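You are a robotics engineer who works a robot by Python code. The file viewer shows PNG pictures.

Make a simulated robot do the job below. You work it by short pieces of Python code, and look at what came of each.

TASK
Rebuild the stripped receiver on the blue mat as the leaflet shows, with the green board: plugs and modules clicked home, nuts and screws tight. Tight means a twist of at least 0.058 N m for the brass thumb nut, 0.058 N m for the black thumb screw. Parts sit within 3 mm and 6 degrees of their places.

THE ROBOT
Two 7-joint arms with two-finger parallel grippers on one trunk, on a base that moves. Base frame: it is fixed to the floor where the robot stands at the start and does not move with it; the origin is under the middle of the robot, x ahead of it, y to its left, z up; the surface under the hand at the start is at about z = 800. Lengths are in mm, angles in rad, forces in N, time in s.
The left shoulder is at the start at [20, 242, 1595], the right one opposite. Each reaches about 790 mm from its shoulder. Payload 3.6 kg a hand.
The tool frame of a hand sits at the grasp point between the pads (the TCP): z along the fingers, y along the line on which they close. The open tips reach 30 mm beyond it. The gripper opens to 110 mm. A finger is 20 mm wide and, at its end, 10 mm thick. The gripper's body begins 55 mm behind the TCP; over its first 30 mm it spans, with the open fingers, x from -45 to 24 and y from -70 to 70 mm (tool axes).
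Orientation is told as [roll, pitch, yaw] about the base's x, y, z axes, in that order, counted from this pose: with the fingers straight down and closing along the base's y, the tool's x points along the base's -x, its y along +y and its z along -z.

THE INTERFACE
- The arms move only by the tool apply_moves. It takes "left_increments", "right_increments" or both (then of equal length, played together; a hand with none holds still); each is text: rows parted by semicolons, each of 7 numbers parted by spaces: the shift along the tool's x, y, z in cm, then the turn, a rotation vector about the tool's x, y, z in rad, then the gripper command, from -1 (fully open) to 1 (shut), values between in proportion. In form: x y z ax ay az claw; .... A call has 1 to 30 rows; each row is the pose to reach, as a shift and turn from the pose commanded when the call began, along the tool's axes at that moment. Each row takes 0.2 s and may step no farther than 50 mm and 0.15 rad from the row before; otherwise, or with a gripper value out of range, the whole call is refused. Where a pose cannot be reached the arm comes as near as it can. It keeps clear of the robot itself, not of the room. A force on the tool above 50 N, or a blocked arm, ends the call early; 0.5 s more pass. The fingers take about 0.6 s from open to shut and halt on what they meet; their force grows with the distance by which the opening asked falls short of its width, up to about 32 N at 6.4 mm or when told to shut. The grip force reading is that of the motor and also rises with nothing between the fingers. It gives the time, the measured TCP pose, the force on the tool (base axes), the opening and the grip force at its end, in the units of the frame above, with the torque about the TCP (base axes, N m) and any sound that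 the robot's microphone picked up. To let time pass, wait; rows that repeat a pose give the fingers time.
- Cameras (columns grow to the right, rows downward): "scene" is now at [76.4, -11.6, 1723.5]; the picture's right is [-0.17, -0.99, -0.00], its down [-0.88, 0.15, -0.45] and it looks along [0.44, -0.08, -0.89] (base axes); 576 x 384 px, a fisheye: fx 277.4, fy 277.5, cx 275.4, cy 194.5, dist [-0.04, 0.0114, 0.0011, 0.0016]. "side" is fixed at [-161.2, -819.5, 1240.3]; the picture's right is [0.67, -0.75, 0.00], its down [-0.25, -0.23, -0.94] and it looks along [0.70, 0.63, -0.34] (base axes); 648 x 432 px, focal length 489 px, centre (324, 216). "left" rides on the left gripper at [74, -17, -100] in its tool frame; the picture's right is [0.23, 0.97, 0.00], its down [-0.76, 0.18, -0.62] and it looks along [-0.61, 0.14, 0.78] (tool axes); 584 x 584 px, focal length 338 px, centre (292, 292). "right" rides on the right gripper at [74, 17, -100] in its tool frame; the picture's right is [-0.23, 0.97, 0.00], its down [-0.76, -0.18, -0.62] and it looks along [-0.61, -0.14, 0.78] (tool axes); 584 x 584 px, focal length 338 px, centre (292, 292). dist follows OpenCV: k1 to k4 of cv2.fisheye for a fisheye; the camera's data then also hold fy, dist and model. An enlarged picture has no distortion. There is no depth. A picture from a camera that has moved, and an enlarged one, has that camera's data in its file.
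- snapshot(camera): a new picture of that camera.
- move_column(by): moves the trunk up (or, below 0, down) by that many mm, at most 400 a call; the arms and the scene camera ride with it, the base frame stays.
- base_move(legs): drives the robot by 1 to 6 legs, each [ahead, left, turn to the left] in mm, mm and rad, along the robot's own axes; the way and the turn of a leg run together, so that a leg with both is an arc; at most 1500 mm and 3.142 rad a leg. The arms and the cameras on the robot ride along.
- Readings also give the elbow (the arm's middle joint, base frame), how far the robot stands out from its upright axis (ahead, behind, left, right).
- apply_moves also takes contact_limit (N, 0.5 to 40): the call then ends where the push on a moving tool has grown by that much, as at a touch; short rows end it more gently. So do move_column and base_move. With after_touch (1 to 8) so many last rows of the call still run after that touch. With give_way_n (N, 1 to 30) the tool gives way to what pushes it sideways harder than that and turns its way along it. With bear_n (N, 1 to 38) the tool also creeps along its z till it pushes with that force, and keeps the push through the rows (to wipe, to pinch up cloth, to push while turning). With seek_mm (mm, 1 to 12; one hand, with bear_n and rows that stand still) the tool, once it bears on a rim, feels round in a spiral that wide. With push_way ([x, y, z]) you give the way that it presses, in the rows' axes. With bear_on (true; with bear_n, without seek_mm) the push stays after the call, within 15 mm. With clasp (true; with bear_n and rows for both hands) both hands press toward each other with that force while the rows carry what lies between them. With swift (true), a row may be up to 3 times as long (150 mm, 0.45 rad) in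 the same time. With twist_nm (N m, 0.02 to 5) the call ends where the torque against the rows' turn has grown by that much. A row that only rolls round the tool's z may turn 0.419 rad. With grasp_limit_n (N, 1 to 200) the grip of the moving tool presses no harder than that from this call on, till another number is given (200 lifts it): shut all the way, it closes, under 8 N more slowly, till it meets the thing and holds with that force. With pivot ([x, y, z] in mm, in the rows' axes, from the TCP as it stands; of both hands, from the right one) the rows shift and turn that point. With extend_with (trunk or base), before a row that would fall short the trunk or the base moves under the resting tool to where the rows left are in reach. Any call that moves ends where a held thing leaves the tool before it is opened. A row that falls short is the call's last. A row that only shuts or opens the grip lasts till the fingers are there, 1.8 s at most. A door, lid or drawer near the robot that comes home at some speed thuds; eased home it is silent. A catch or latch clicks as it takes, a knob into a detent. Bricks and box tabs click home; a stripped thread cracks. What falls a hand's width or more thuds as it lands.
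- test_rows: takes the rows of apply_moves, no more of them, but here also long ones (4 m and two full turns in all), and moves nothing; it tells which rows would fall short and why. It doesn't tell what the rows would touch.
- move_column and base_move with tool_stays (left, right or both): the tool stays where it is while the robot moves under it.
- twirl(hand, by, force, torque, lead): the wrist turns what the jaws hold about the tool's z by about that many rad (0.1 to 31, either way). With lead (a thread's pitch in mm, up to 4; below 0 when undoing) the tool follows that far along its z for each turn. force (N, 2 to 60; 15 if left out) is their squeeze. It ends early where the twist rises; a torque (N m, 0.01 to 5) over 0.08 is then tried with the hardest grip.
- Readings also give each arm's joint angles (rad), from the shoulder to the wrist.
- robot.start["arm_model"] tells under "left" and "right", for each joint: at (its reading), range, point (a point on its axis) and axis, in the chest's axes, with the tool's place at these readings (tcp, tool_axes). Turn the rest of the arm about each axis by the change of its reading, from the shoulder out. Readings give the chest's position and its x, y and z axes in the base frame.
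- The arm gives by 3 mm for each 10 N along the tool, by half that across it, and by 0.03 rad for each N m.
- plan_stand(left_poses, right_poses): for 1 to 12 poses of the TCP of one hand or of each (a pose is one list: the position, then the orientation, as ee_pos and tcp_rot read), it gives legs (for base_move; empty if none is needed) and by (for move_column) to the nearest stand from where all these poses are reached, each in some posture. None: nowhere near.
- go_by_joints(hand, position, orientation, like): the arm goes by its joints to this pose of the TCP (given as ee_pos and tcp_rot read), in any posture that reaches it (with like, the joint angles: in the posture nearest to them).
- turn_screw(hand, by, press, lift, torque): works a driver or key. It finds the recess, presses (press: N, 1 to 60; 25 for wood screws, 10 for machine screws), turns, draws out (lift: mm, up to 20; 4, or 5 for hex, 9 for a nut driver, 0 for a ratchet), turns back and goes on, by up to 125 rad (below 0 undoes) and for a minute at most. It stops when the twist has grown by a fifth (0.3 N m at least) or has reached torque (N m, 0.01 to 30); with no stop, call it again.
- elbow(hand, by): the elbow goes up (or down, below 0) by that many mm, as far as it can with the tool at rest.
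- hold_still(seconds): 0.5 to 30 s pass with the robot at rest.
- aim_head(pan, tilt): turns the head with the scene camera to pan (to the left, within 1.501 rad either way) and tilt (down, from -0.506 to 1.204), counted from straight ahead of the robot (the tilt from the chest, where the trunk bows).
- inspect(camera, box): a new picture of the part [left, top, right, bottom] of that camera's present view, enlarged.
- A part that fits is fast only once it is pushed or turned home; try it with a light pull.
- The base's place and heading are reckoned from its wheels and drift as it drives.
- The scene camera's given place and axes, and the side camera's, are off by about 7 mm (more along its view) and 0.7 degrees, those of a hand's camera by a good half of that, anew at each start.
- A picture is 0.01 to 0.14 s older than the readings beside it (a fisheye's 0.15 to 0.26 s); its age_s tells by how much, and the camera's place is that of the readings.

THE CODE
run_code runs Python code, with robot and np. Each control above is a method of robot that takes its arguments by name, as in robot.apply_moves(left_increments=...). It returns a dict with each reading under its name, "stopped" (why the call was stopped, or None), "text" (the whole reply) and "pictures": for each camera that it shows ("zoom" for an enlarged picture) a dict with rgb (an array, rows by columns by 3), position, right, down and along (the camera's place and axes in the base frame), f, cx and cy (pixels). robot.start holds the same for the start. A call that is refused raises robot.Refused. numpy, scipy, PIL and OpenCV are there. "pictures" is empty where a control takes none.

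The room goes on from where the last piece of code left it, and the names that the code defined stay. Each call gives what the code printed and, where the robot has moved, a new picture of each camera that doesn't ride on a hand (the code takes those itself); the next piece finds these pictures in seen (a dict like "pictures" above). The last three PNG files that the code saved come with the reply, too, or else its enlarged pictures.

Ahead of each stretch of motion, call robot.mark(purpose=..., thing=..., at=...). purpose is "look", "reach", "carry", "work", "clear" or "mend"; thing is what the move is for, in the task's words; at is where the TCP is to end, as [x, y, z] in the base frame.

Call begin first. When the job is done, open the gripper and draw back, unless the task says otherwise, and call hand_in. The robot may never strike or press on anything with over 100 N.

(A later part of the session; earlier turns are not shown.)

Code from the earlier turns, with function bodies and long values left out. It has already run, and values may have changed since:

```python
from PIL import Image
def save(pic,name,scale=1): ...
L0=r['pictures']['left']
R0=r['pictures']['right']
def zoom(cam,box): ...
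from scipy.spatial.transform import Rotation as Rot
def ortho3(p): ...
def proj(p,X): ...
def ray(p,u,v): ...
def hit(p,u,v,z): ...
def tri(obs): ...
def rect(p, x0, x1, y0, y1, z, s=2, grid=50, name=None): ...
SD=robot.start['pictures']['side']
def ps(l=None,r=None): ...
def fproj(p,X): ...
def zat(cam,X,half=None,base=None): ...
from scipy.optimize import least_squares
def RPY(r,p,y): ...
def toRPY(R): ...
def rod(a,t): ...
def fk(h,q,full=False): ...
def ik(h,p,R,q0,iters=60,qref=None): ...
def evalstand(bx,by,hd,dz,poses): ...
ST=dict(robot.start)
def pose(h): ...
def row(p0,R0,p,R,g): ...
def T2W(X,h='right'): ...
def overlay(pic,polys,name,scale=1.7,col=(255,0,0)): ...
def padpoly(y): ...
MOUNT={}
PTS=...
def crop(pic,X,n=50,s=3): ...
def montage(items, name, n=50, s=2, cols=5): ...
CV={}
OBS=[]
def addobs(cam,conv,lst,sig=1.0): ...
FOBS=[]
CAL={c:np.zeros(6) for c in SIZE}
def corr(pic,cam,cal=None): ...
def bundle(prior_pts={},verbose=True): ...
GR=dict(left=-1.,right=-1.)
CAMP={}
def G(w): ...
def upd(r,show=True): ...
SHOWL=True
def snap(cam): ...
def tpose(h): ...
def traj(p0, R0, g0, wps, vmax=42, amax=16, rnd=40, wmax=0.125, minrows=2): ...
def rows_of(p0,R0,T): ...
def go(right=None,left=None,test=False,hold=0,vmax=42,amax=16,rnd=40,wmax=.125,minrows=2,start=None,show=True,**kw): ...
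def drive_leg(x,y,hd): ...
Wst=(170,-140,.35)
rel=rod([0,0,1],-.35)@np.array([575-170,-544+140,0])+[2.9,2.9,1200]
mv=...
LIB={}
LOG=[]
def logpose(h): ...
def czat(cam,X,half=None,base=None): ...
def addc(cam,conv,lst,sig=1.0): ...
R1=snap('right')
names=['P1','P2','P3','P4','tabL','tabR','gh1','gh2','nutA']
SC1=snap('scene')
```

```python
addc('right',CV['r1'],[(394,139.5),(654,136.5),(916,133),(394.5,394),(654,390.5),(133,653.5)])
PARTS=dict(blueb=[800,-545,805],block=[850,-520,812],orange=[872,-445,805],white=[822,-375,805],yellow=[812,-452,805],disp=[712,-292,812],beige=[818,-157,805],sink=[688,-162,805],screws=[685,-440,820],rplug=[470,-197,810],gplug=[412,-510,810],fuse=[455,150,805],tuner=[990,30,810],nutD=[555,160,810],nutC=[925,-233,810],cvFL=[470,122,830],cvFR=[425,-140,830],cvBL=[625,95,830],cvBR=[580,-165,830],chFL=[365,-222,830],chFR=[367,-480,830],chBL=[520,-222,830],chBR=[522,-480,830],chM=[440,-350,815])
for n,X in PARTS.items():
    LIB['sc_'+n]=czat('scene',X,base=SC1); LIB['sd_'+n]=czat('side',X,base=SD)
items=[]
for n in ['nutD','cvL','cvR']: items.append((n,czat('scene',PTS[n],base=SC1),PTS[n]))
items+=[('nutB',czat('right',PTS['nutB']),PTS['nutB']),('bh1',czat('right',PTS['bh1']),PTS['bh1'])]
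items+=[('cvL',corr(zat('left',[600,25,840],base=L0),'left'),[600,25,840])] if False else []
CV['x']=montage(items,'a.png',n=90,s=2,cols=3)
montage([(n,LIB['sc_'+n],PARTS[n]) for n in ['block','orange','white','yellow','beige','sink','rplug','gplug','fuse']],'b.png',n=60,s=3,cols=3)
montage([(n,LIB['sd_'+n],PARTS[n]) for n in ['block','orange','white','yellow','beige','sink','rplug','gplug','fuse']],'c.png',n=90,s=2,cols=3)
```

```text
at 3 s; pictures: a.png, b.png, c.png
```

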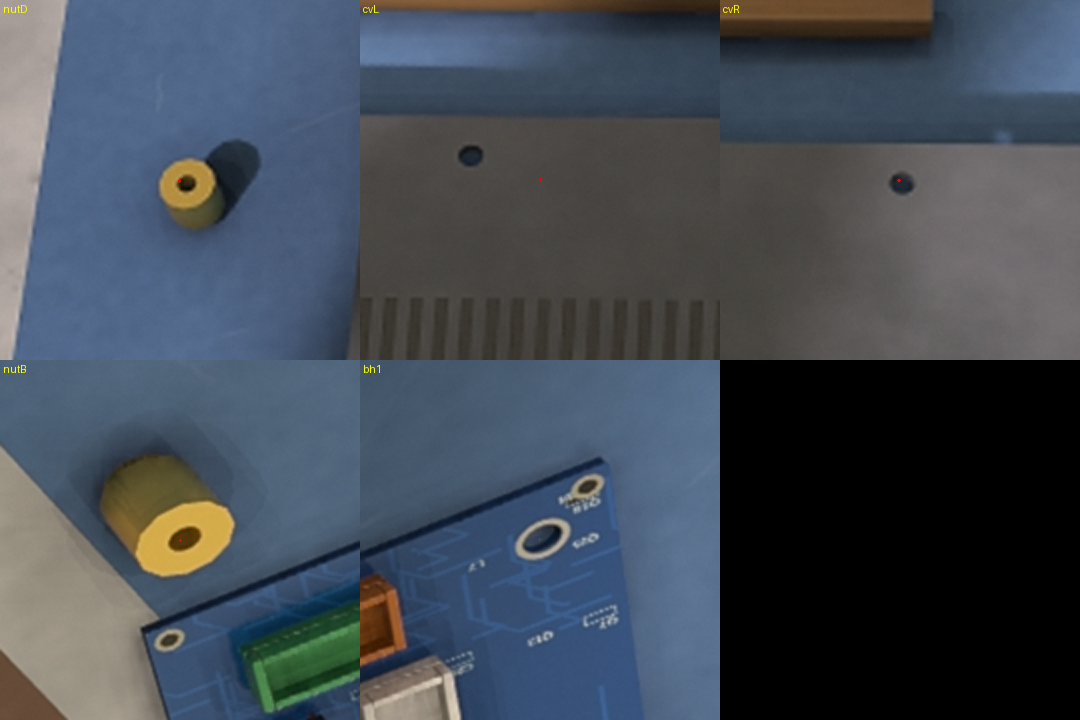

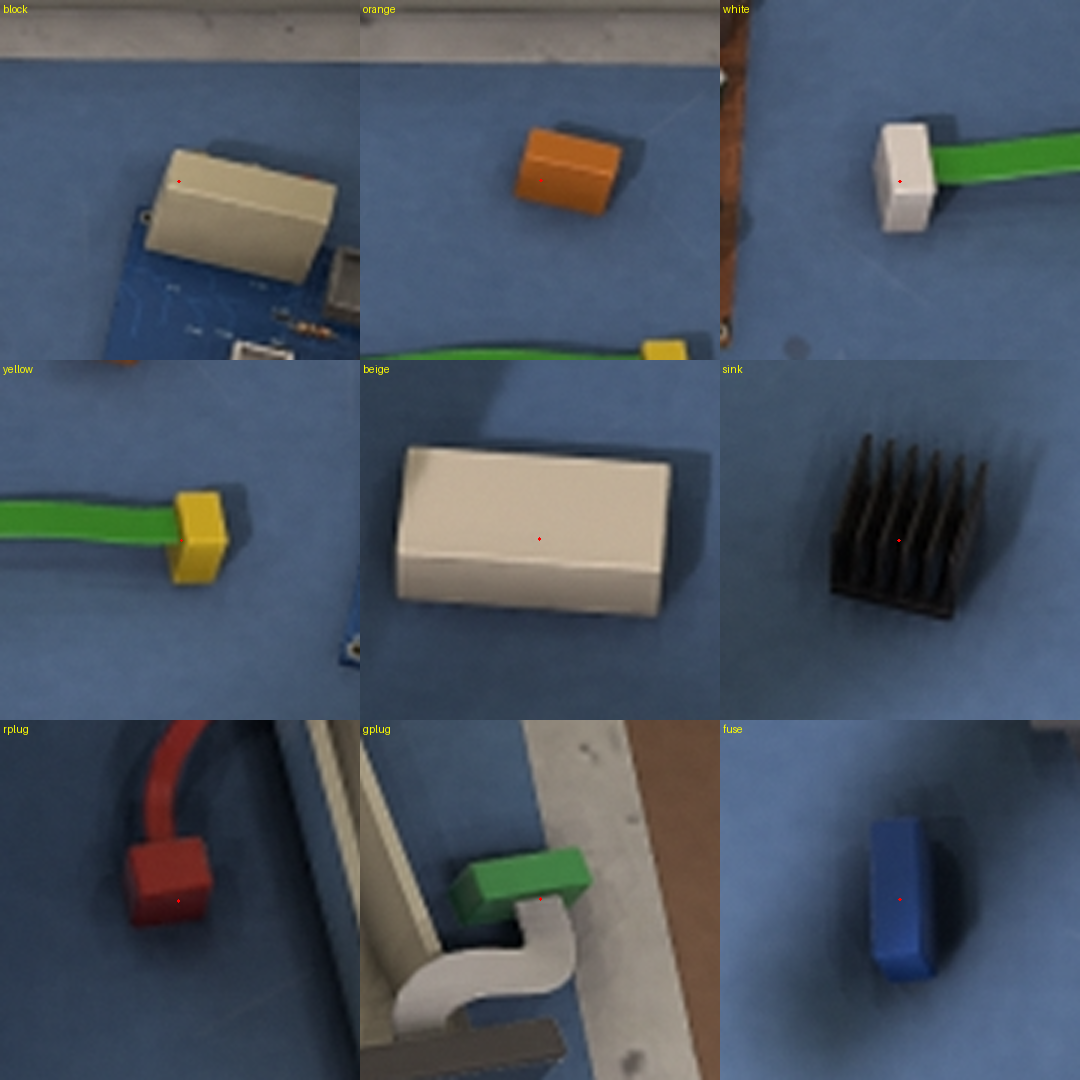

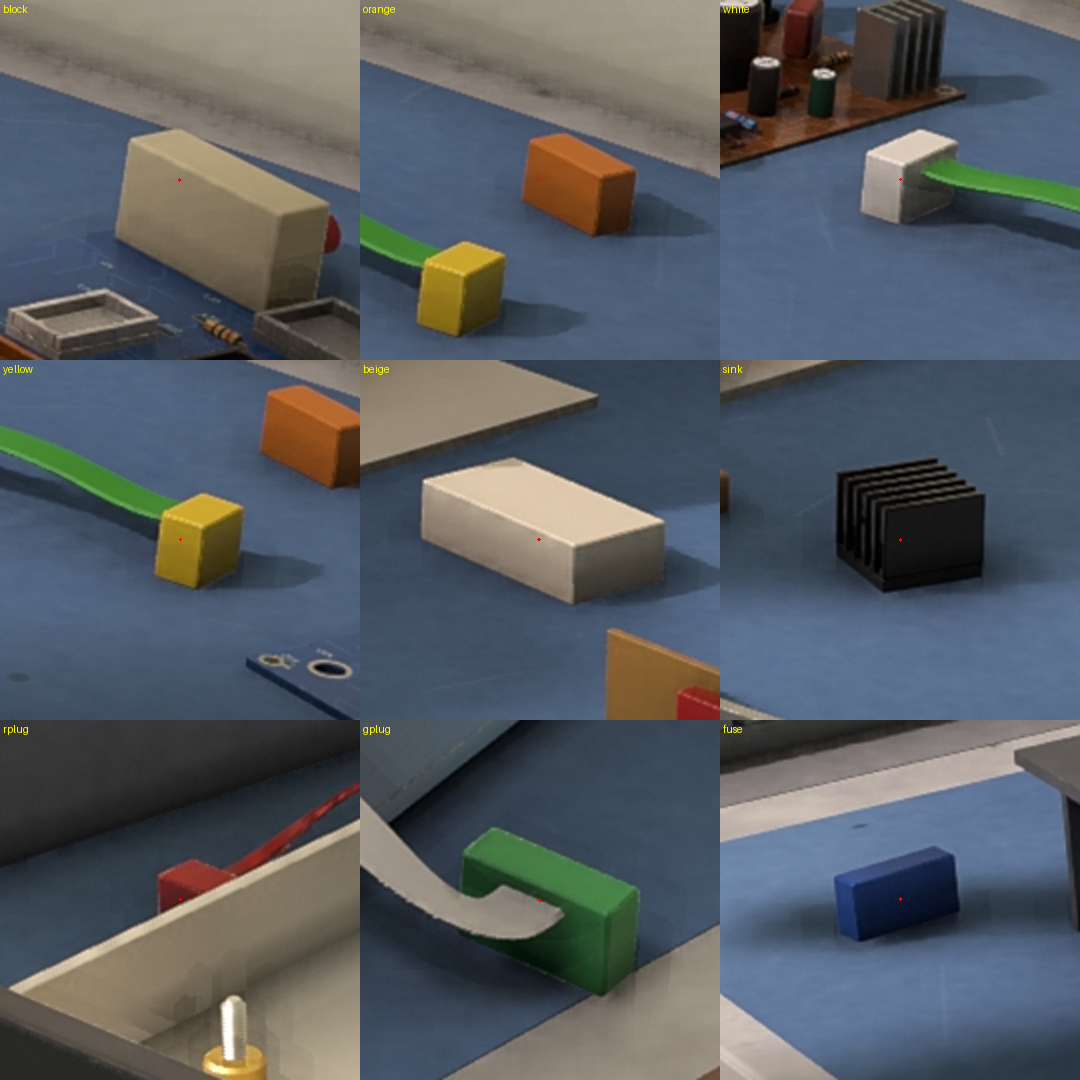

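```python
addc('scene',CV['x'],[(187,183.5),(470.5,155.5),(902,183)]); addc('right',CV['x'],[(185,539),(542.5,539)])
cs=montage([(n,LIB['sc_'+n],PARTS[n]) for n in ['block','orange','white','yellow','beige','sink','rplug','gplug','fuse']],'/tmp/b.png',n=60,s=3,cols=3)
cd=montage([(n,LIB['sd_'+n],PARTS[n]) for n in ['block','orange','white','yellow','beige','sink','rplug','gplug','fuse']],'/tmp/c.png',n=90,s=2,cols=3)
bundle({})
def recal(pic,cam):
    q=corr(pic['raw'],cam); q['raw']=pic['raw']; 
    if 'rgb' in pic: q['rgb']=pic['rgb']
    return q
def boxpts(b,s):
    cx,cy,yaw,Lx,Ly,z0,z1=b; return rod([0,0,1],yaw)@np.array([s[0]*Lx/2,s[1]*Ly/2,0])+[cx,cy,z1 if s[2]>0 else z0]
def code2s(c): return (-1 if c[0]=='F' else 1,1 if c[1]=='L' else -1,1 if c[2]=='T' else -1)
def fitbox(obs,b0,fix={},show=True):
    def res(b):
        r=[]
        for pic,u,v,c in obs: r+=list(proj(pic,boxpts(b,code2s(c)))-[u,v])
        for i,(val,sg) in fix.items(): r.append((b[i]-val)/sg)
        return np.array(r)
    s=least_squares(res,np.array(b0,float))
    if show: print('box',s.x.round(3),'res',np.abs(s.fun).max().round(1))
    return s.x
def boxpoly(b):
    c=lambda k:boxpts(b,code2s(k))
    return [[c('FL'+t),c('FR'+t),c('BR'+t),c('BL'+t),c('FL'+t)] for t in 'TB']+[[c(k+'T'),c(k+'B')] for k in('FL','FR','BR','BL')]
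def pk(conv,cam,lst):
    out=[]
    for c,(u,v) in lst.items():
        n,pic,x,y=conv(u,v); out.append((recal(pic,cam),x,y,c))
    return out
BOX={}
D={'block':(dict(BLT=(176,149),BRT=(336,184),FLT=(165,181),FRT=(329,217),FLB=(145,249),FRB=(302,283)),dict(FLT=(130,139),BLT=(180,129),FRT=(276,214),BRT=(329,203),FLB=(116,237))),
'orange':(dict(BLT=(532,128),BRT=(622,146),FLT=(526,151),FRT=(617,170),FLB=(515,198),FRB=(604,216)),dict(FLT=(530,140),BLT=(565,133),FRT=(600,177),BRT=(636,170),FLB=(523,198),FRB=(594,236),BRB=(630,229))),
'white':(dict(BLT=(882,123),BRT=(927,123),FLT=(890,187),FRT=(936,187),FLB=(882,232),FRB=(926,232)),dict(FLT=(866,153),BLT=(921,129),FRT=(904,167),BRT=(958,143),FLB=(862,210),FRB=(899,224))),
'yellow':(dict(BLT=(176,492),BRT=(220,492),FLT=(184,540),FRT=(228,540),FLB=(173,584),FRB=(217,584)),dict(FLT=(161,515),BLT=(204,493),FRT=(200,529),BRT=(243,506),FLB=(155,574),FRB=(194,589),BRB=(236,565))),
'beige':(dict(BLT=(408,447),BRT=(671,463),FLT=(397,552),FRT=(662,569),FLB=(396,599),FRB=(657,616)),dict(FLT=(422,481),BLT=(516,458),FRT=(574,546),BRT=(665,521),FLB=(421,539),FRB=(573,604),BRB=(664,579))),
'sink':(dict(BLT=(864,433),BRT=(988,462),FLB=(830,592),FRB=(953,620)),dict(FLT=(836,473),BLT=(936,458),FRT=(884,510),BRT=(985,494),FLB=(836,555),FRB=(884,592),BRB=(983,576))),
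'rplug':(dict(BLT=(128,845),BRT=(204,838),FLT=(137,893),FRT=(213,885),FLB=(132,927),FRB=(207,919)),dict(FLT=(158,872),BLT=(194,859))),
'gplug':(dict(BLT=(467,864),BRT=(581,847),FLT=(478,897),FRT=(592,881),FLB=(461,925)),dict(FLT=(462,851),BLT=(493,826),FRT=(608,913),BRT=(640,888),FRB=(603,997),BRB=(634,971))),
'fuse':(dict(BLT=(870,821),BRT=(916,817),FLT=(874,952),FRT=(921,948),FLB=(886,982),FRB=(936,977)),dict(FLT=(834,876),BLT=(936,846),FRT=(853,885),BRT=(955,854),FRB=(858,942),BRB=(960,910),FLB=(840,932)))}
for n,(a,b) in D.items():
    print(n,end=' '); BOX[n]=fitbox(pk(cs,'scene',a)+pk(cd,'side',b),list(PARTS[n][:2])+[-.2,15,20,800,812])
```

```text
scene [5.363 5.172 0.533] [-0.278  0.462 -0.505]
side [ 7.442 -0.917  3.541] [-0.468 -0.025  0.167]
left [-3.339 -1.971 -1.455] [ 0.13  -0.514 -0.173]
right [-0.681  2.708 -1.1  ] [-0.072  0.254  0.116]
P1 [ 480.36 -248.73  816.94] [('sc', 0.6), ('si', 0.3), ('ri', 0.3), ('le', 0.1)]
P2 [ 429.82 -326.36  816.99] [('sc', 0.7), ('si', 0.2), ('ri', 0.8), ('le', 0.0), ('ri', 0.9)]
P3 [ 487.35 -361.33  816.87] [('sc', 0.6), ('si', 0.1), ('ri', 0.2), ('le', 0.2), ('ri', 0.4)]
P4 [ 424.84 -450.52  817.34] [('sc', 0.4), ('si', 0.1), ('ri', 0.3), ('ri', 0.4)]
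bh1 [ 779.64 -490.04  805.78] [('sc', 0.4), ('si', 0.4), ('ri', 0.2)]
bh2 [ 796.93 -597.69  805.9 ] [('sc', 0.5), ('si', 0.3)]
cvL [596.46  20.34 844.04] [('si', 0.0), ('sc', 0.0)]
cvR [577.15 -96.13 843.83] [('si', 0.0), ('le', 0.2), ('sc', 0.4)]
gh1 [ 574.36 -501.05  805.65] [('sc', 0.7), ('si', 0.1), ('ri', 0.4), ('ri', 0.5)]
gh2 [ 589.41 -592.61  805.67] [('sc', 0.6), ('si', 0.5), ('ri', 0.2)]
nutA [ 616.32 -392.51  818.13] [('sc', 0.1), ('si', 0.4), ('ri', 0.2), ('le', 0.3), ('ri', 0.2)]
nutB [ 703.64 -556.17  818.45] [('sc', 0.5), ('si', 0.2), ('ri', 0.7), ('ri', 0.7)]
nutC [ 917.97 -234.31  819.  ] [('sc', 0.3), ('si', 0.2)]
nutD [551.09 152.19 820.1 ] [('le', 0.1), ('sc', 0.1)]
tabL [ 511.65 -290.97  854.66] [('sc', 0.4), ('si', 0.4), ('le', 0.1)]
tabR [ 512.62 -409.42  854.75] [('sc', 0.9), ('si', 0.4), ('ri', 0.5), ('ri', 0.1)]
fingers [-0.1 -0.6  0.3  0.8  0.3 -0.5  0.3  0.2]
block box [ 833.774 -529.041   -0.467   11.118   34.618  806.164  825.334] res 1.3
orange box [ 867.474 -450.477   -0.451    8.233   19.21   804.32   816.34 ] res 1.6
white box [ 817.451 -375.882   -0.145   17.126    8.617  804.19   816.131] res 1.3
yellow box [ 806.777 -454.092   -0.133   13.92     8.136  804.566  816.273] res 1.4
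beige box [ 813.899 -158.149   -0.24    25.515   48.767  804.347  817.288] res 1.5
sink box [ 684.151 -165.74    -0.437   21.564   21.503  804.223  821.357] res 0.8
rplug box [ 473.2   -198.857   -0.041    8.211   11.954  803.905  816.222] res 0.7
gplug box [ 415.289 -508.267   -0.002    7.326   21.41   804.17   816.322] res 1.3
fuse box [452.146 144.549  -0.043  23.      7.309 804.051 816.174] res 1.5
at 3 s; pictures: b.png, c.png
```

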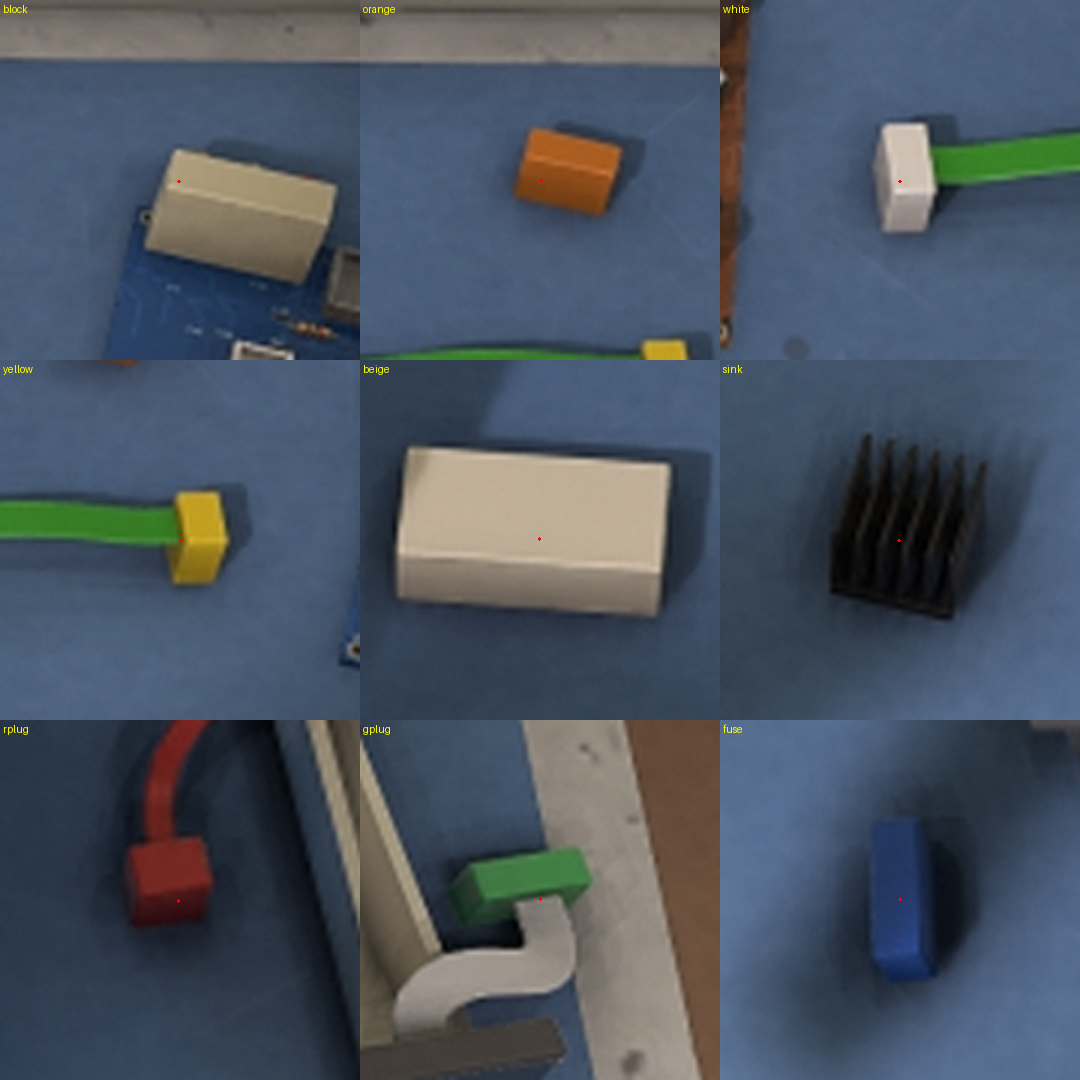

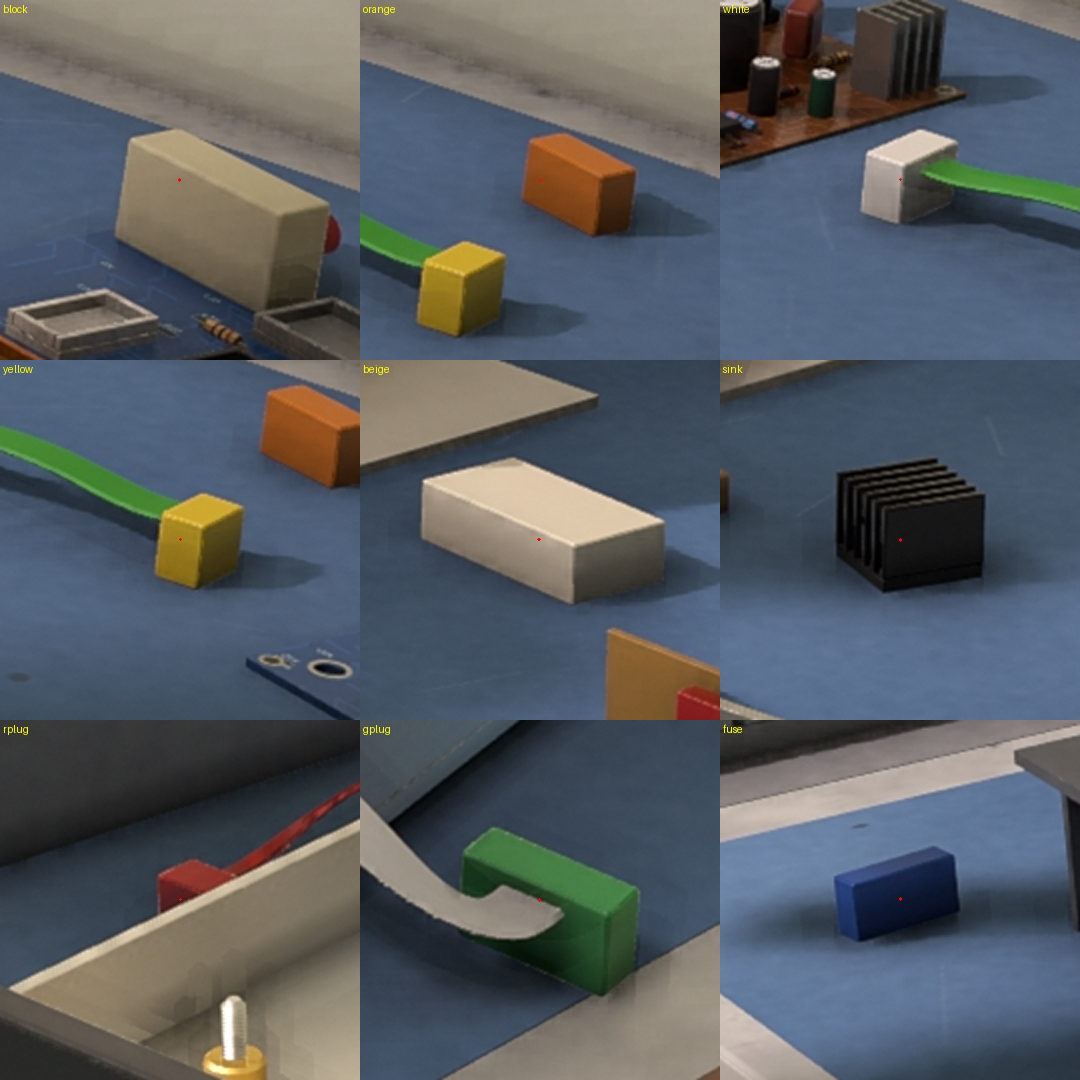

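```python
robot.mark(purpose='reach',thing='green board',at=[581,-547,845])
r=upd(robot.base_move(legs=[drive_leg(*Wst)]))
print(r['robot x, y, heading'],r['stands out'])
SHOWL=False
logpose('right');logpose('left')
names=['P3','P4','tabR','gh1','gh2','nutA','nutB','bh1','bh2']
CV['r2']=montage([(n,czat('right',PTS[n]),PTS[n]) for n in names],'a.png',n=80,s=2,cols=3)
if r['stopped'] is None:
    r=upd(robot.move_column(by=-250))
    print(r['chest position'],r['chest axes'],r['stands out'],r['left_ee_pos'])
    logpose('right');logpose('left')
    save(CAMP['right'],'b.png',1.6)
```

```text
t 5.4 stop=None
 l p[239.6, 233.4, 1178.6] r[-0.001, 0.0, 0.752] F[0.4, -0.2, -0.3] T[0.02, 0.02, -0.01] w109.9 g0.1 q[-0.49  0.69 -0.02  2.29  1.27 -2.03  1.52]
 r p[572.6, -546.8, 1199.7] r[0.0, 0.001, -0.423] F[-0.7, 0.2, 0.1] T[0.0, 0.02, -0.01] w69.9 g0.1 q[-0.07  1.63 -0.71  1.84  1.63 -0.94  1.35]
[166.4, -149.5, 0.355] [301.0, 318.0, 517.0, 612.0]
t 9.0 stop=None
 r p[571.8, -545.0, 948.7] r[0.0, 0.001, -0.423] F[-0.5, 0.2, -0.3] T[-0.01, -0.01, -0.01] w69.9 g0.0 q[-0.07  1.68 -0.74  1.88  1.61 -0.85  1.35]
[179.0, -141.4, 1345.4] [[0.9378, 0.3446, -0.0429], [-0.3449, 0.9386, 0.0001], [0.0403, 0.0147, 0.9991]] [302.0, 318.0, 601.0, 614.0] [239.6, 231.8, 929.3]
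at 9 s; pictures: scene, side, a.png, b.png
```

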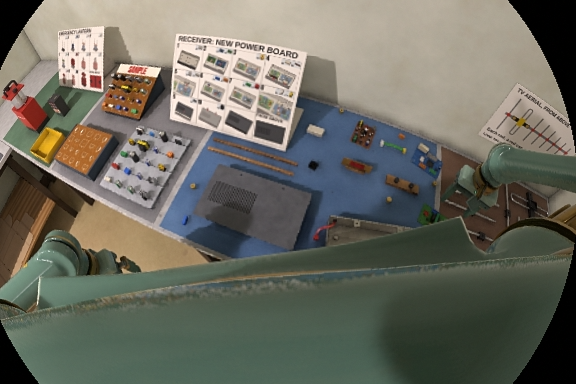

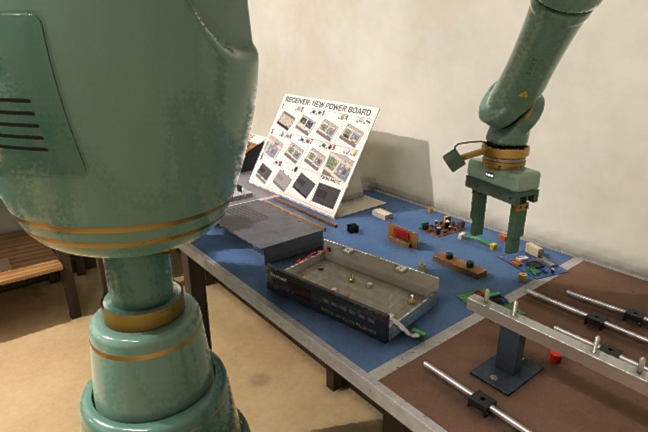

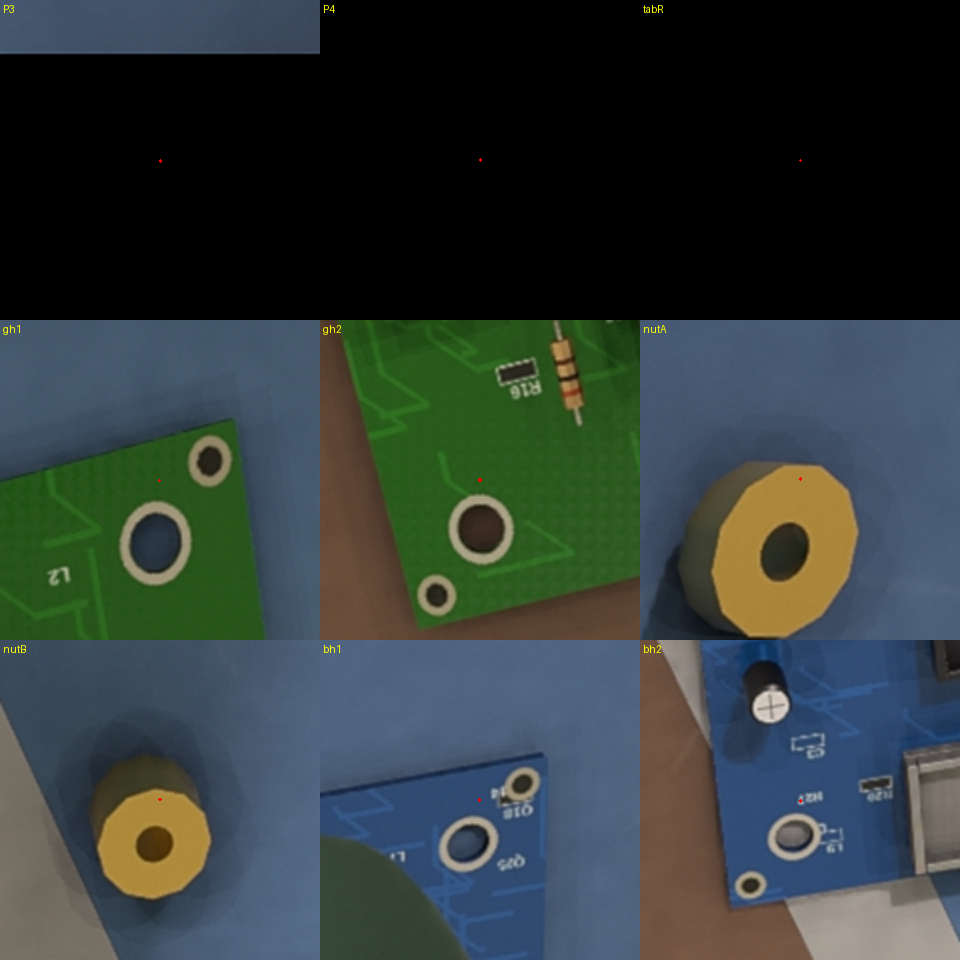

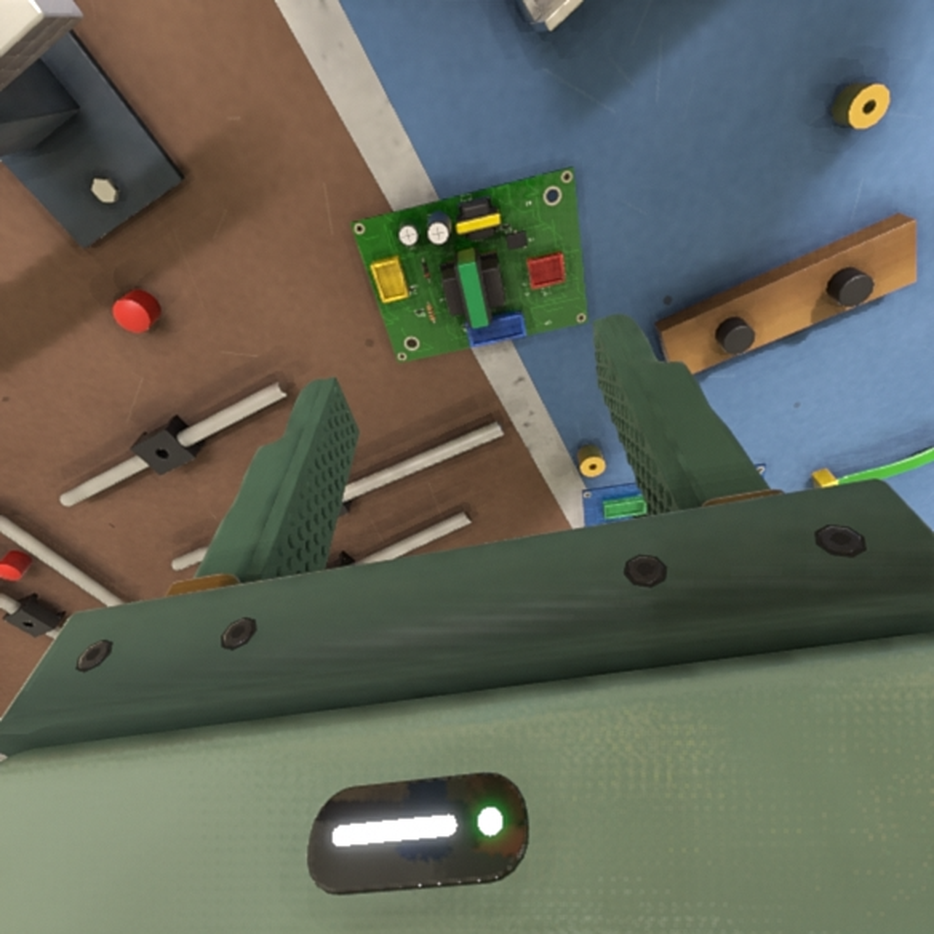

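```python
EP={0:np.zeros(3)}; CUR=1
OBS=[o+(0,) if len(o)==6 else o for o in OBS]
def addc(cam,conv,lst,sig=1.0,ep=None):
    for u,v in lst:
        n,pic,x,y=conv(u,v); OBS.append((n,cam,pic['raw'],x,y,sig,(0 if cam=='side' else CUR) if ep is None else ep))
addc('right',CV['r2'],[(155.5,543),(481,529),(785,551.5),(154,844),(468.5,843),(794,836.5)])
C0=np.array([450.,-350,0])
def epT(e,X):  # map -> frame of epoch
    return rod([0,0,1],e[2])@(np.asarray(X,float)-C0)+C0+[e[0],e[1],0]
def epTi(e,X): return rod([0,0,1],-e[2])@(np.asarray(X,float)-C0-[e[0],e[1],0])+C0
def bundle(verbose=True,zprior={}):
    names=sorted({o[0] for o in OBS}); cams=list(CAL); eps=sorted({o[6] for o in OBS}-{1})
    for e in eps: EP.setdefault(e,np.zeros(3))
    X0=np.r_[np.concatenate([CAL[c] for c in cams]),np.concatenate([EP[e] for e in eps]),np.concatenate([PTS[n] for n in names]).astype(float)]
    o0=24+3*len(eps); Ms=np.array([ortho3(o[2]) for o in OBS]); Cs=np.array([o[2]['position'] for o in OBS],float)
    ni=np.array([names.index(o[0]) for o in OBS]); ci=np.array([cams.index(o[1]) for o in OBS]); ei=np.array([eps.index(o[6]) if o[6]!=1 else len(eps) for o in OBS])
    F=np.array([[o[2]['f'],o[2]['cx'],o[2]['cy'],o[3],o[4],o[5]] for o in OBS]); P0=np.array([PTS[n] for n in names],float)
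    def res(x):
        cal=x[:24].reshape(4,6); RM=Rot.from_rotvec(cal[:,3:]).as_matrix(); E=np.vstack([x[24:o0].reshape(-1,3),np.zeros(3)])[ei]; P=x[o0:].reshape(-1,3)
        d=P[ni]-C0; c,s=np.cos(E[:,2]),np.sin(E[:,2]); W=np.stack([c*d[:,0]-s*d[:,1]+E[:,0],s*d[:,0]+c*d[:,1]+E[:,1],d[:,2]],1)+C0
        cc=np.einsum('ni,nij->nj',np.einsum('ni,nij->nj',W-Cs,Ms)-cal[ci,:3],RM[ci])
        r=list(((F[:,1:3]+F[:,:1]*cc[:,:2]/cc[:,2:]-F[:,3:5])/F[:,5:]).ravel())
        for h,X,f,cx,cy,u,v,sg in FOBS:
            i=cams.index(h); q=((X-MOUNT[h][0])@MOUNT[h][1]-cal[i,:3])@RM[i]; r+=[(cx+f*q[0]/q[2]-u)/sg,(cy+f*q[1]/q[2]-v)/sg]
        for i,cm in enumerate(cams):
            sp,sr=(2.5,.004) if cm in('left','right') else (6,.008); r+=list(cal[i,:3]/sp)+list(cal[i,3:]/sr)
        r+=list((x[24:o0].reshape(-1,3)/[20,20,.03]).ravel())+list(((P-P0)/100).ravel())
        for n,(z,sg) in zprior.items(): r.append((P[names.index(n),2]-z)/sg)
        return np.array(r)
    s=least_squares(res,X0,x_scale='jac',loss='soft_l1',f_scale=2); x=s.x
    for i,c in enumerate(cams): CAL[c]=x[6*i:6*i+6]; print(c,CAL[c][:3],np.degrees(CAL[c][3:]))
    for i,e in enumerate(eps): EP[e]=x[24+3*i:27+3*i]; print('epoch',e,EP[e])
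    for i,n in enumerate(names):
        PTS[n]=x[o0+3*i:o0+3+3*i]
        if verbose is True or (verbose and n in verbose): print(n,PTS[n].round(2),' '.join('%s%.1f'%(o[1][0:2],np.hypot(*s.fun[2*j:2*j+2])) for j,o in enumerate(OBS) if o[0]==n))
    print('fingers',s.fun[2*len(OBS):2*len(OBS)+2*len(FOBS)].round(1))
bundle(False)
names=['gh1','gh2','nutA','nutB']
CV['r3']=montage([(n,czat('right',PTS[n]),PTS[n]) for n in names],'a.png',n=120,s=2,cols=2)
zg=czat('right',(PTS['gh1']+PTS['gh2'])/2,half=85); save(zg,'b.png',1.7)
zf3=zoom('right',[160,225,258,323]); zf4=zoom('right',[350,180,448,278])
I=Image.new('RGB',(1168,584)); I.paste(overlay(corr(zf3,'right'),[(np.array(padpoly(-35))@tpose('right')[1].T+tpose('right')[0])],None,1),(0,0)); I.paste(overlay(corr(zf4,'right'),[(np.array(padpoly(35))@tpose('right')[1].T+tpose('right')[0])],None,1),(584,0)); I.save('c.png')
```

```text
scene [6.09  5.24  0.552] [-0.272  0.43  -0.499]
side [ 7.065 -1.283  3.983] [-0.487 -0.     0.172]
left [-3.515 -1.936 -1.492] [ 0.134 -0.513 -0.166]
right [-0.679  2.722 -1.069] [-0.067  0.254  0.118]
epoch 0 [-4.593  3.269  0.001]
fingers [-0.1 -0.6  0.2  0.8  0.4 -0.6  0.3  0.2]
at 9 s; pictures: a.png, b.png, c.png
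```

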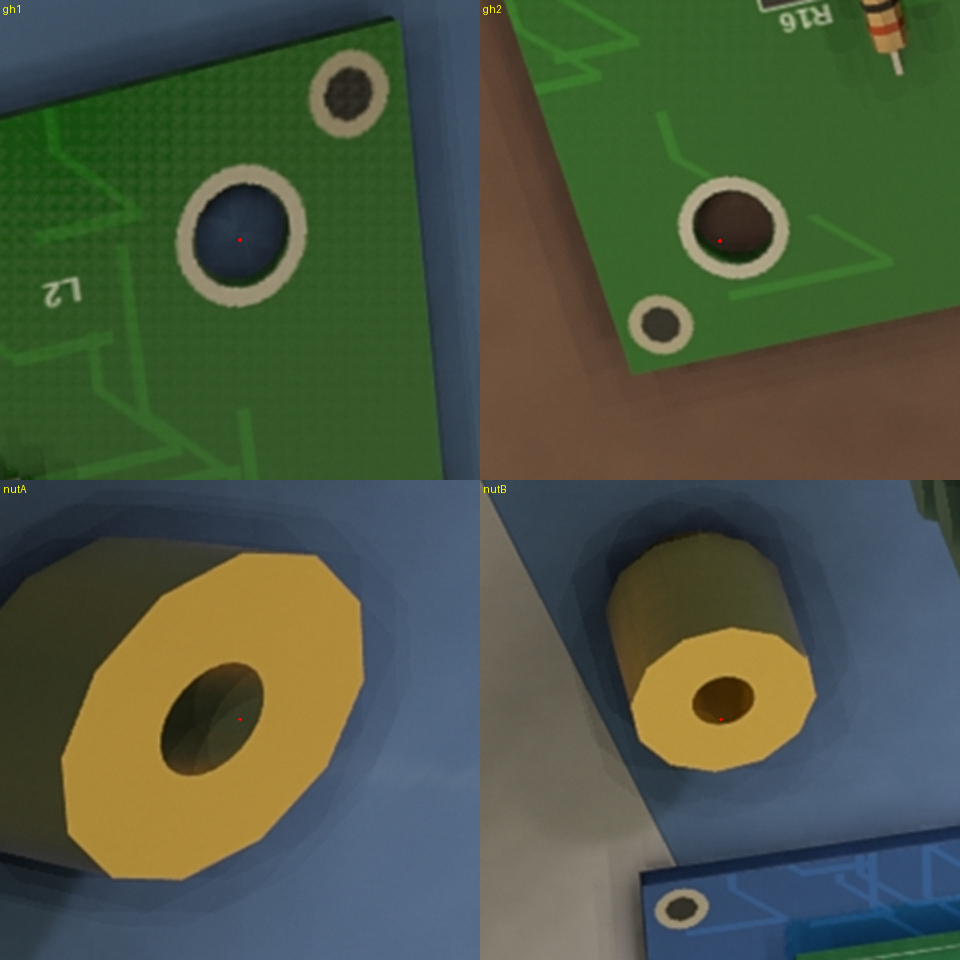

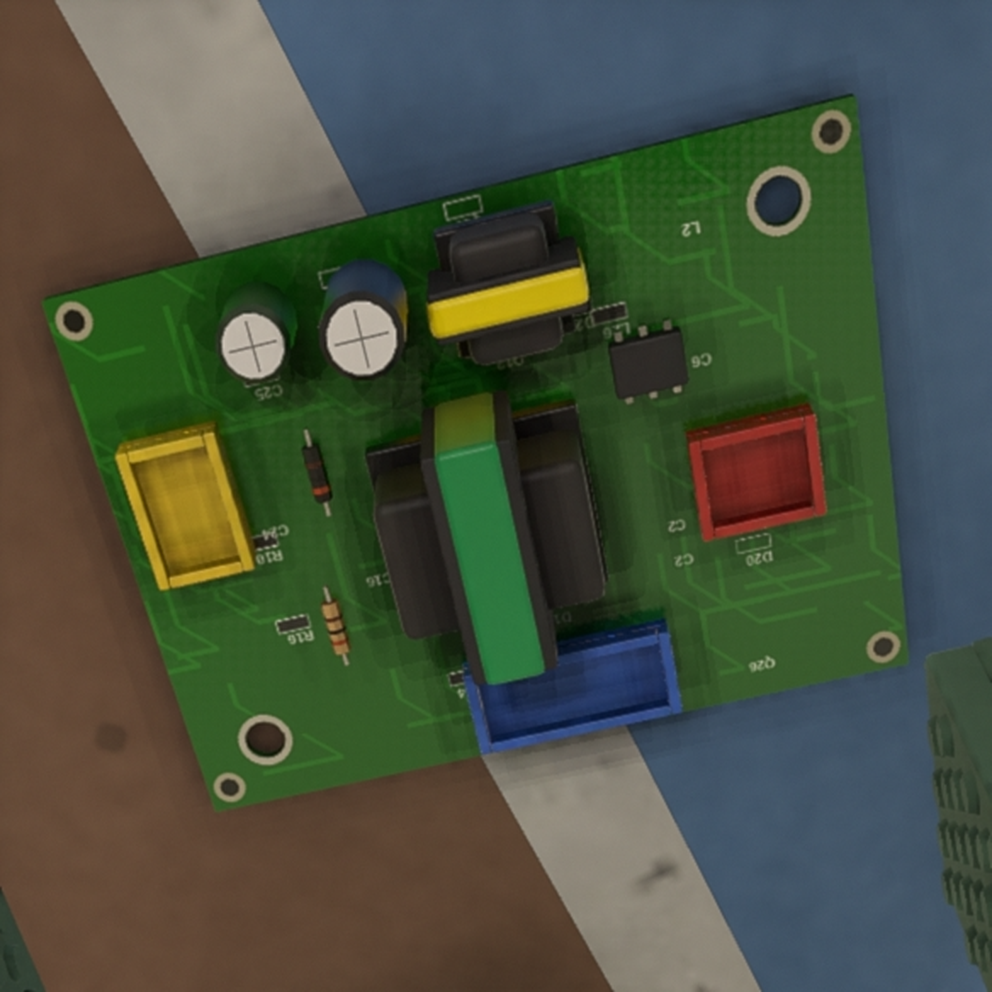

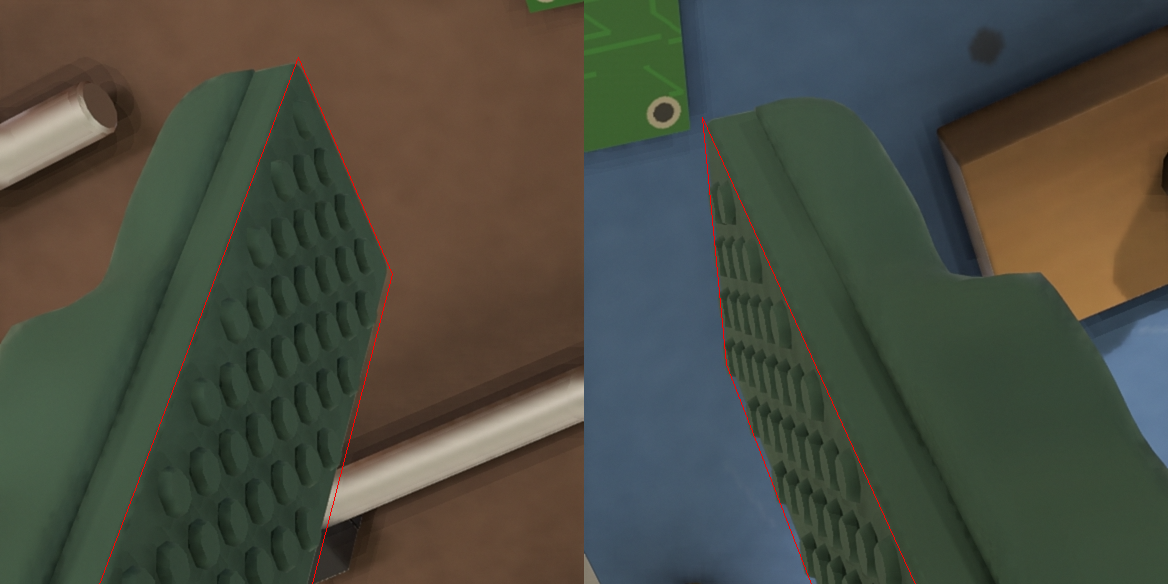

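```python
addc('right',CV['r3'],[(241.5,235.5),(734,228),(212.5,719),(723.5,700)],sig=1.3)
for pic,X,u,v in [(zf3,[10,-35,30],299,61),(zf3,[-10,-35,30],389,272),(zf4,[10,35,30],704-584,120),(zf4,[-10,35,30],726-584,372)]:
    FOBS.append(('right',np.array(X,float),pic['f'],pic['cx'],pic['cy'],u,v,5.))
bundle()
def mapc(pic,cam,ep):
    raw=pic.get('raw',pic); q=corr(raw,cam); q['raw']={k:raw[k] for k in raw if k!='rgb'}
    if 'rgb' in pic: q['rgb']=pic['rgb']
    if ep!=1:
        e=EP[ep]; q['position']=epTi(e,q['position']); Rm=rod([0,0,1],-e[2])
        for k in('right','down','along'): q[k]=Rm@q[k]
    return q
zg=mapc(zg,'right',1); zg0=mapc(LIB['R0_green'],'right',0)
gc=(PTS['gh1']+PTS['gh2'])/2; d=PTS['gh2']-PTS['gh1']; zt=gc[2]
cor=[hit(zg,u/1.7,v/1.7,zt) for u,v in [(831,132),(74,321),(229.5,787),(883,647)]]
gy=np.mean([np.arctan2(*(cor[0]-cor[1])[[1,0]]),np.arctan2(*(cor[3]-cor[2])[[1,0]])])-np.pi/2
gy2=np.mean([np.arctan2(*(cor[3]-cor[0])[[1,0]]),np.arctan2(*(cor[2]-cor[1])[[1,0]])])
print(gc,np.mean(cor,0),gy,gy2)
gy=(2*gy+gy2)/3
toG=lambda X: rod([0,0,1],-gy)@(X-gc)
print('holes',toG(PTS['gh1']),toG(PTS['gh2']),[toG(c) for c in cor])
for n,a,b in [('tapeFL',(495,442),(296,283)),('tapeBL',(546,671),(283,366)),('tapeBR',(485,685),(255,363)),('redFL',(816,413),(434,300)),('redBL',(826,513),(429,336)),('redBR',(703,542),(371,327)),('yelFR',(117,453),(122,206)),('yelBR',(162,590),(119,264)),('yelBL',(253,571),(168,268)),('bluBL',(681,712),(334,384)),('bluBR',(481,753),(235,371)),('cap1',(362,338),(257,222)),('cap2',(253,346),(208,203))]:
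    X,e=tri([(zg,a[0]/1.7,a[1]/1.7),(zg0,*b)]); print(n,toG(X).round(2),np.round(e,2))
```

```text
scene [ 4.31   7.121 -4.372] [-0.21   0.295 -0.639]
side [ 9.102  1.345 -1.052] [-0.476 -0.131  0.134]
left [-0.988 -2.089 -1.522] [ 0.089 -0.289 -0.26 ]
right [-1.109  2.443 -0.408] [-0.121  0.396  0.02 ]
epoch 0 [-1.412  3.49   0.001]
P1 [ 483.97 -250.03  812.3 ] sc0.6 si0.8 ri0.6 le0.3
P2 [ 433.16 -328.54  812.23] sc0.7 si0.3 ri1.4 le0.1 ri1.6
P3 [ 491.38 -363.71  812.02] sc0.7 si0.2 ri0.6 le0.2 ri0.7
P4 [ 428.35 -453.89  812.55] sc0.3 si0.1 ri0.6 ri0.8
bh1 [ 787.28 -493.14  800.6 ] sc0.5 si0.2 ri0.4 ri0.4
bh2 [ 804.96 -601.88  800.59] sc0.7 si0.2 ri0.1
cvL [600.99  21.78 839.46] si0.1 sc0.2
cvR [581.68 -95.84 839.26] si0.1 le0.3 sc0.5
gh1 [ 579.86 -504.61  800.43] sc0.5 si0.3 ri0.9 ri0.5 ri0.7 ri0.7
gh2 [ 595.24 -596.86  800.31] sc0.7 si0.2 ri1.7 ri0.9 ri1.7
nutA [ 621.94 -395.03  812.98] sc0.2 si1.0 ri0.6 le0.4 ri0.7 ri0.5 ri0.6
nutB [ 710.59 -559.96  813.33] sc0.7 si0.4 ri1.4 ri0.4 ri0.8 ri1.5
nutC [ 926.72 -234.6   813.87] sc0.4 si0.3
nutD [553.84 154.6  817.08] le0.0 sc0.1
tabL [ 515.72 -292.72  850.26] sc0.3 si0.4 le0.1
tabR [ 516.96 -412.22  850.28] sc0.9 si0.4 ri0.4 ri0.2
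fingers [-0.5 -0.7 -0.1  0.8  1.2 -0.4  0.9  0.5 -0.3 -0.8  0.4  0.5  0.6 -0.3  0.7 -1.1]
[ 587.55  -550.733  800.373] [ 587.488 -550.624  800.373] -0.42301986954400617 -0.42352747300542615
holes [-25.956  38.897   0.062] [ 25.956 -38.897  -0.062] [array([-31.765,  45.658,   0.   ]), array([-31.765, -45.488,   0.   ]), array([ 31.578, -45.52 ,   0.   ]), array([31.547, 45.647,  0.   ])]
tapeFL [-12.78   1.46  20.36] [0.45 0.45]
tapeBL [16.04  1.93 19.71] [0.13 0.13]
tapeBR [15.67 -5.68 20.7 ] [0.05 0.05]
redFL [-2.71 39.56  5.29] [0.29 0.29]
redBL [ 9.66 39.96  5.45] [0.31 0.31]
redBR [10.09 24.17  4.87] [0.07 0.07]
yelFR [-16.28 -45.62   3.27] [0.81 0.81]
yelBR [  0.34 -44.67   6.57] [0.53 0.53]
yelBL [  0.86 -32.38   4.85] [0.1 0.1]
bluBL [32.75 17.73  4.03] [0.05 0.05]
bluBR [31.85 -9.85  5.71] [0.32 0.32]
cap1 [-25.71 -11.04  14.43] [0.34 0.34]
cap2 [-26.75 -24.02  10.95] [0.41 0.41]
at 9 s; pictures: none, as the robot has not moved
```

```python
SDc=mapc(SD,'side',0)
def refit_boxes():
    for n,(a,b) in D.items():
        ob=[(mapc(p,'scene',0),u,v,c) for p,u,v,c in pk(cs,'scene',a)]+[(mapc(p,'side',0),u,v,c) for p,u,v,c in pk(cd,'side',b)]
        print(n,end=' '); BOX[n]=fitbox(ob,BOX[n])
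refit_boxes()
c=np.array([169,-143.])
for (u,v) in [(258,60),(252,130),(243,175),(232,205),(215,228),(190,244),(172,258),(172,280),(195,300),(210,345),(232,385)]:
    o,d=ray(SDc,u,v); t=((c-o[:2])@d[:2])/(d[:2]@d[:2]); P=o+t*d; print((u,v),P.round(),np.linalg.norm(P[:2]-c).round())
go(right=[([841,-532,838],RPY(0,0,-.46),None)],test=True,vmax=1000,amax=1000,minrows=1)
go(right=[([875,-453,836],RPY(0,0,-.46),None)],test=True,vmax=1000,amax=1000,minrows=1)
go(right=[([927,-235,836],RPY(0,0,0),None)],test=True,vmax=1000,amax=1000,minrows=1)
go(right=[([821,-158,836],RPY(0,0,-.24),None)],test=True,vmax=1000,amax=1000,minrows=1)
go(right=[([495,-380,900],RPY(0,0,0),None)],test=True,vmax=1000,amax=1000,minrows=1)
print(ST['trunk travel left (down, up)'])
```

```text
block box [ 842.081 -532.45    -0.466   11.236   34.972  800.856  820.228] res 1.3
orange box [ 876.014 -453.038   -0.45     8.316   19.409  799.006  811.154] res 1.5
white box [ 825.235 -377.789   -0.143   17.311    8.703  798.957  811.018] res 1.3
yellow box [ 814.602 -456.791   -0.131   14.064    8.219  799.301  811.132] res 1.4
beige box [ 821.266 -157.898   -0.239   25.779   49.267  799.166  812.241] res 1.5
sink box [ 689.996 -165.871   -0.436   21.779   21.72   799.162  816.468] res 0.8
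rplug box [ 476.768 -199.776   -0.039    8.289   12.064  799.042  811.465] res 0.6
gplug box [ 418.959 -512.077   -0.001    7.394   21.613  799.088  811.37 ] res 1.4
fuse box [454.965 146.854  -0.041  23.261   7.39  799.201 811.416] res 1.1
(258, 60) [ 324. -277. 1205.] 205.0
(252, 130) [ 316. -266. 1106.] 191.0
(243, 175) [ 305. -251. 1036.] 174.0
(232, 205) [ 292. -236.  987.] 154.0
(215, 228) [ 271. -214.  948.] 125.0
(190, 244) [ 240. -187.  922.] 83.0
(172, 258) [ 215. -169.  901.] 53.0
(172, 280) [ 212. -167.  861.] 49.0
(195, 300) [ 239. -186.  819.] 82.0
(210, 345) [ 252. -196.  728.] 99.0
(232, 385) [ 276. -218.  639.] 131.0
1 rows: right hand would fall short: row 1 (row 1: the arm is stretched; short by 67.0 mm and 0.0 rad; the last pose is in reach with the trunk moved by -200.0 mm; with extend_with the robot looks for a place from which the rows are in reach)
1 rows: right hand would fall short: row 1 (row 1: the arm is stretched; short by 86.0 mm and 0.0 rad; the last pose is in reach with the trunk moved by -250.0 mm; with extend_with the robot looks for a place from which the rows are in reach)
5 rows: right hand would fall short: row 4, 5 (row 4: the arm is stretched; short by 86.0 mm and 0.07 rad; the last pose is in reach with the trunk moved by -350.0 mm; with extend_with the robot looks for a place from which the rows are in reach)
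3 rows: right hand would fall short: row 3 (row 3: the arm is stretched; short by 71.0 mm and 0.035 rad; the last pose is in reach with the trunk moved by -200.0 mm; with extend_with the robot looks for a place from which the rows are in reach)
5 rows: every row is in reach
[-458.0, 305.0]
at 9 s; pictures: scene, side
```

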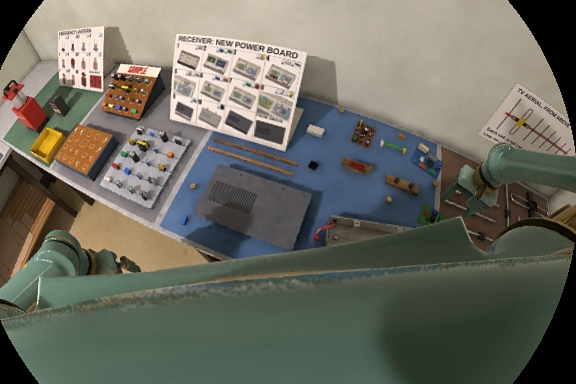

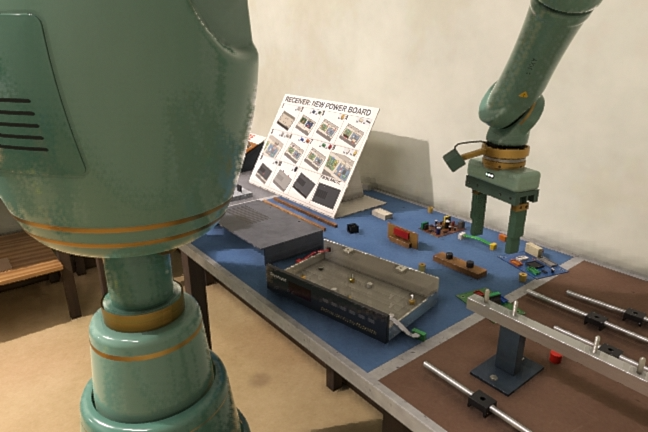

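```python
I=Image.fromarray(SD['rgb'].astype(np.uint8)).crop((0,0,160,260)).resize((640,1040),Image.LANCZOS); I.save('a.png')
for (u,v) in [(50,2),(49,15),(45,32),(36,48),(20,60)]:
    o,d=ray(SDc,u,v); c=np.array([0,0.]); t=((c-o[:2])@d[:2])/(d[:2]@d[:2]); P=o+t*d; print((u,v),P.round(),np.linalg.norm(P[:2]-c).round())
for x,y in [(841,-532),(876,-453),(821,-158),(927,-235)]:
    print(ps(r=[[x,y,838,0,0,-.4]]))
```

```text
(50, 2) [ 143.  -55. 1282.] 153.0
(49, 15) [ 140.  -53. 1265.] 149.0
(45, 32) [ 132.  -48. 1243.] 140.0
(36, 48) [ 118.  -41. 1222.] 125.0
(20, 60) [  98.  -31. 1206.] 103.0
legs: [] by: -400.0
legs: [[75.0, 0.0, 0.0], [0.0, 0.0, 0.262]] by: -200.0
legs: [] by: -300.0
legs: [[75.0, 0.0, 0.0], [0.0, 0.0, 0.524]] by: -200.0
at 9 s; pictures: scene, side, a.png
```

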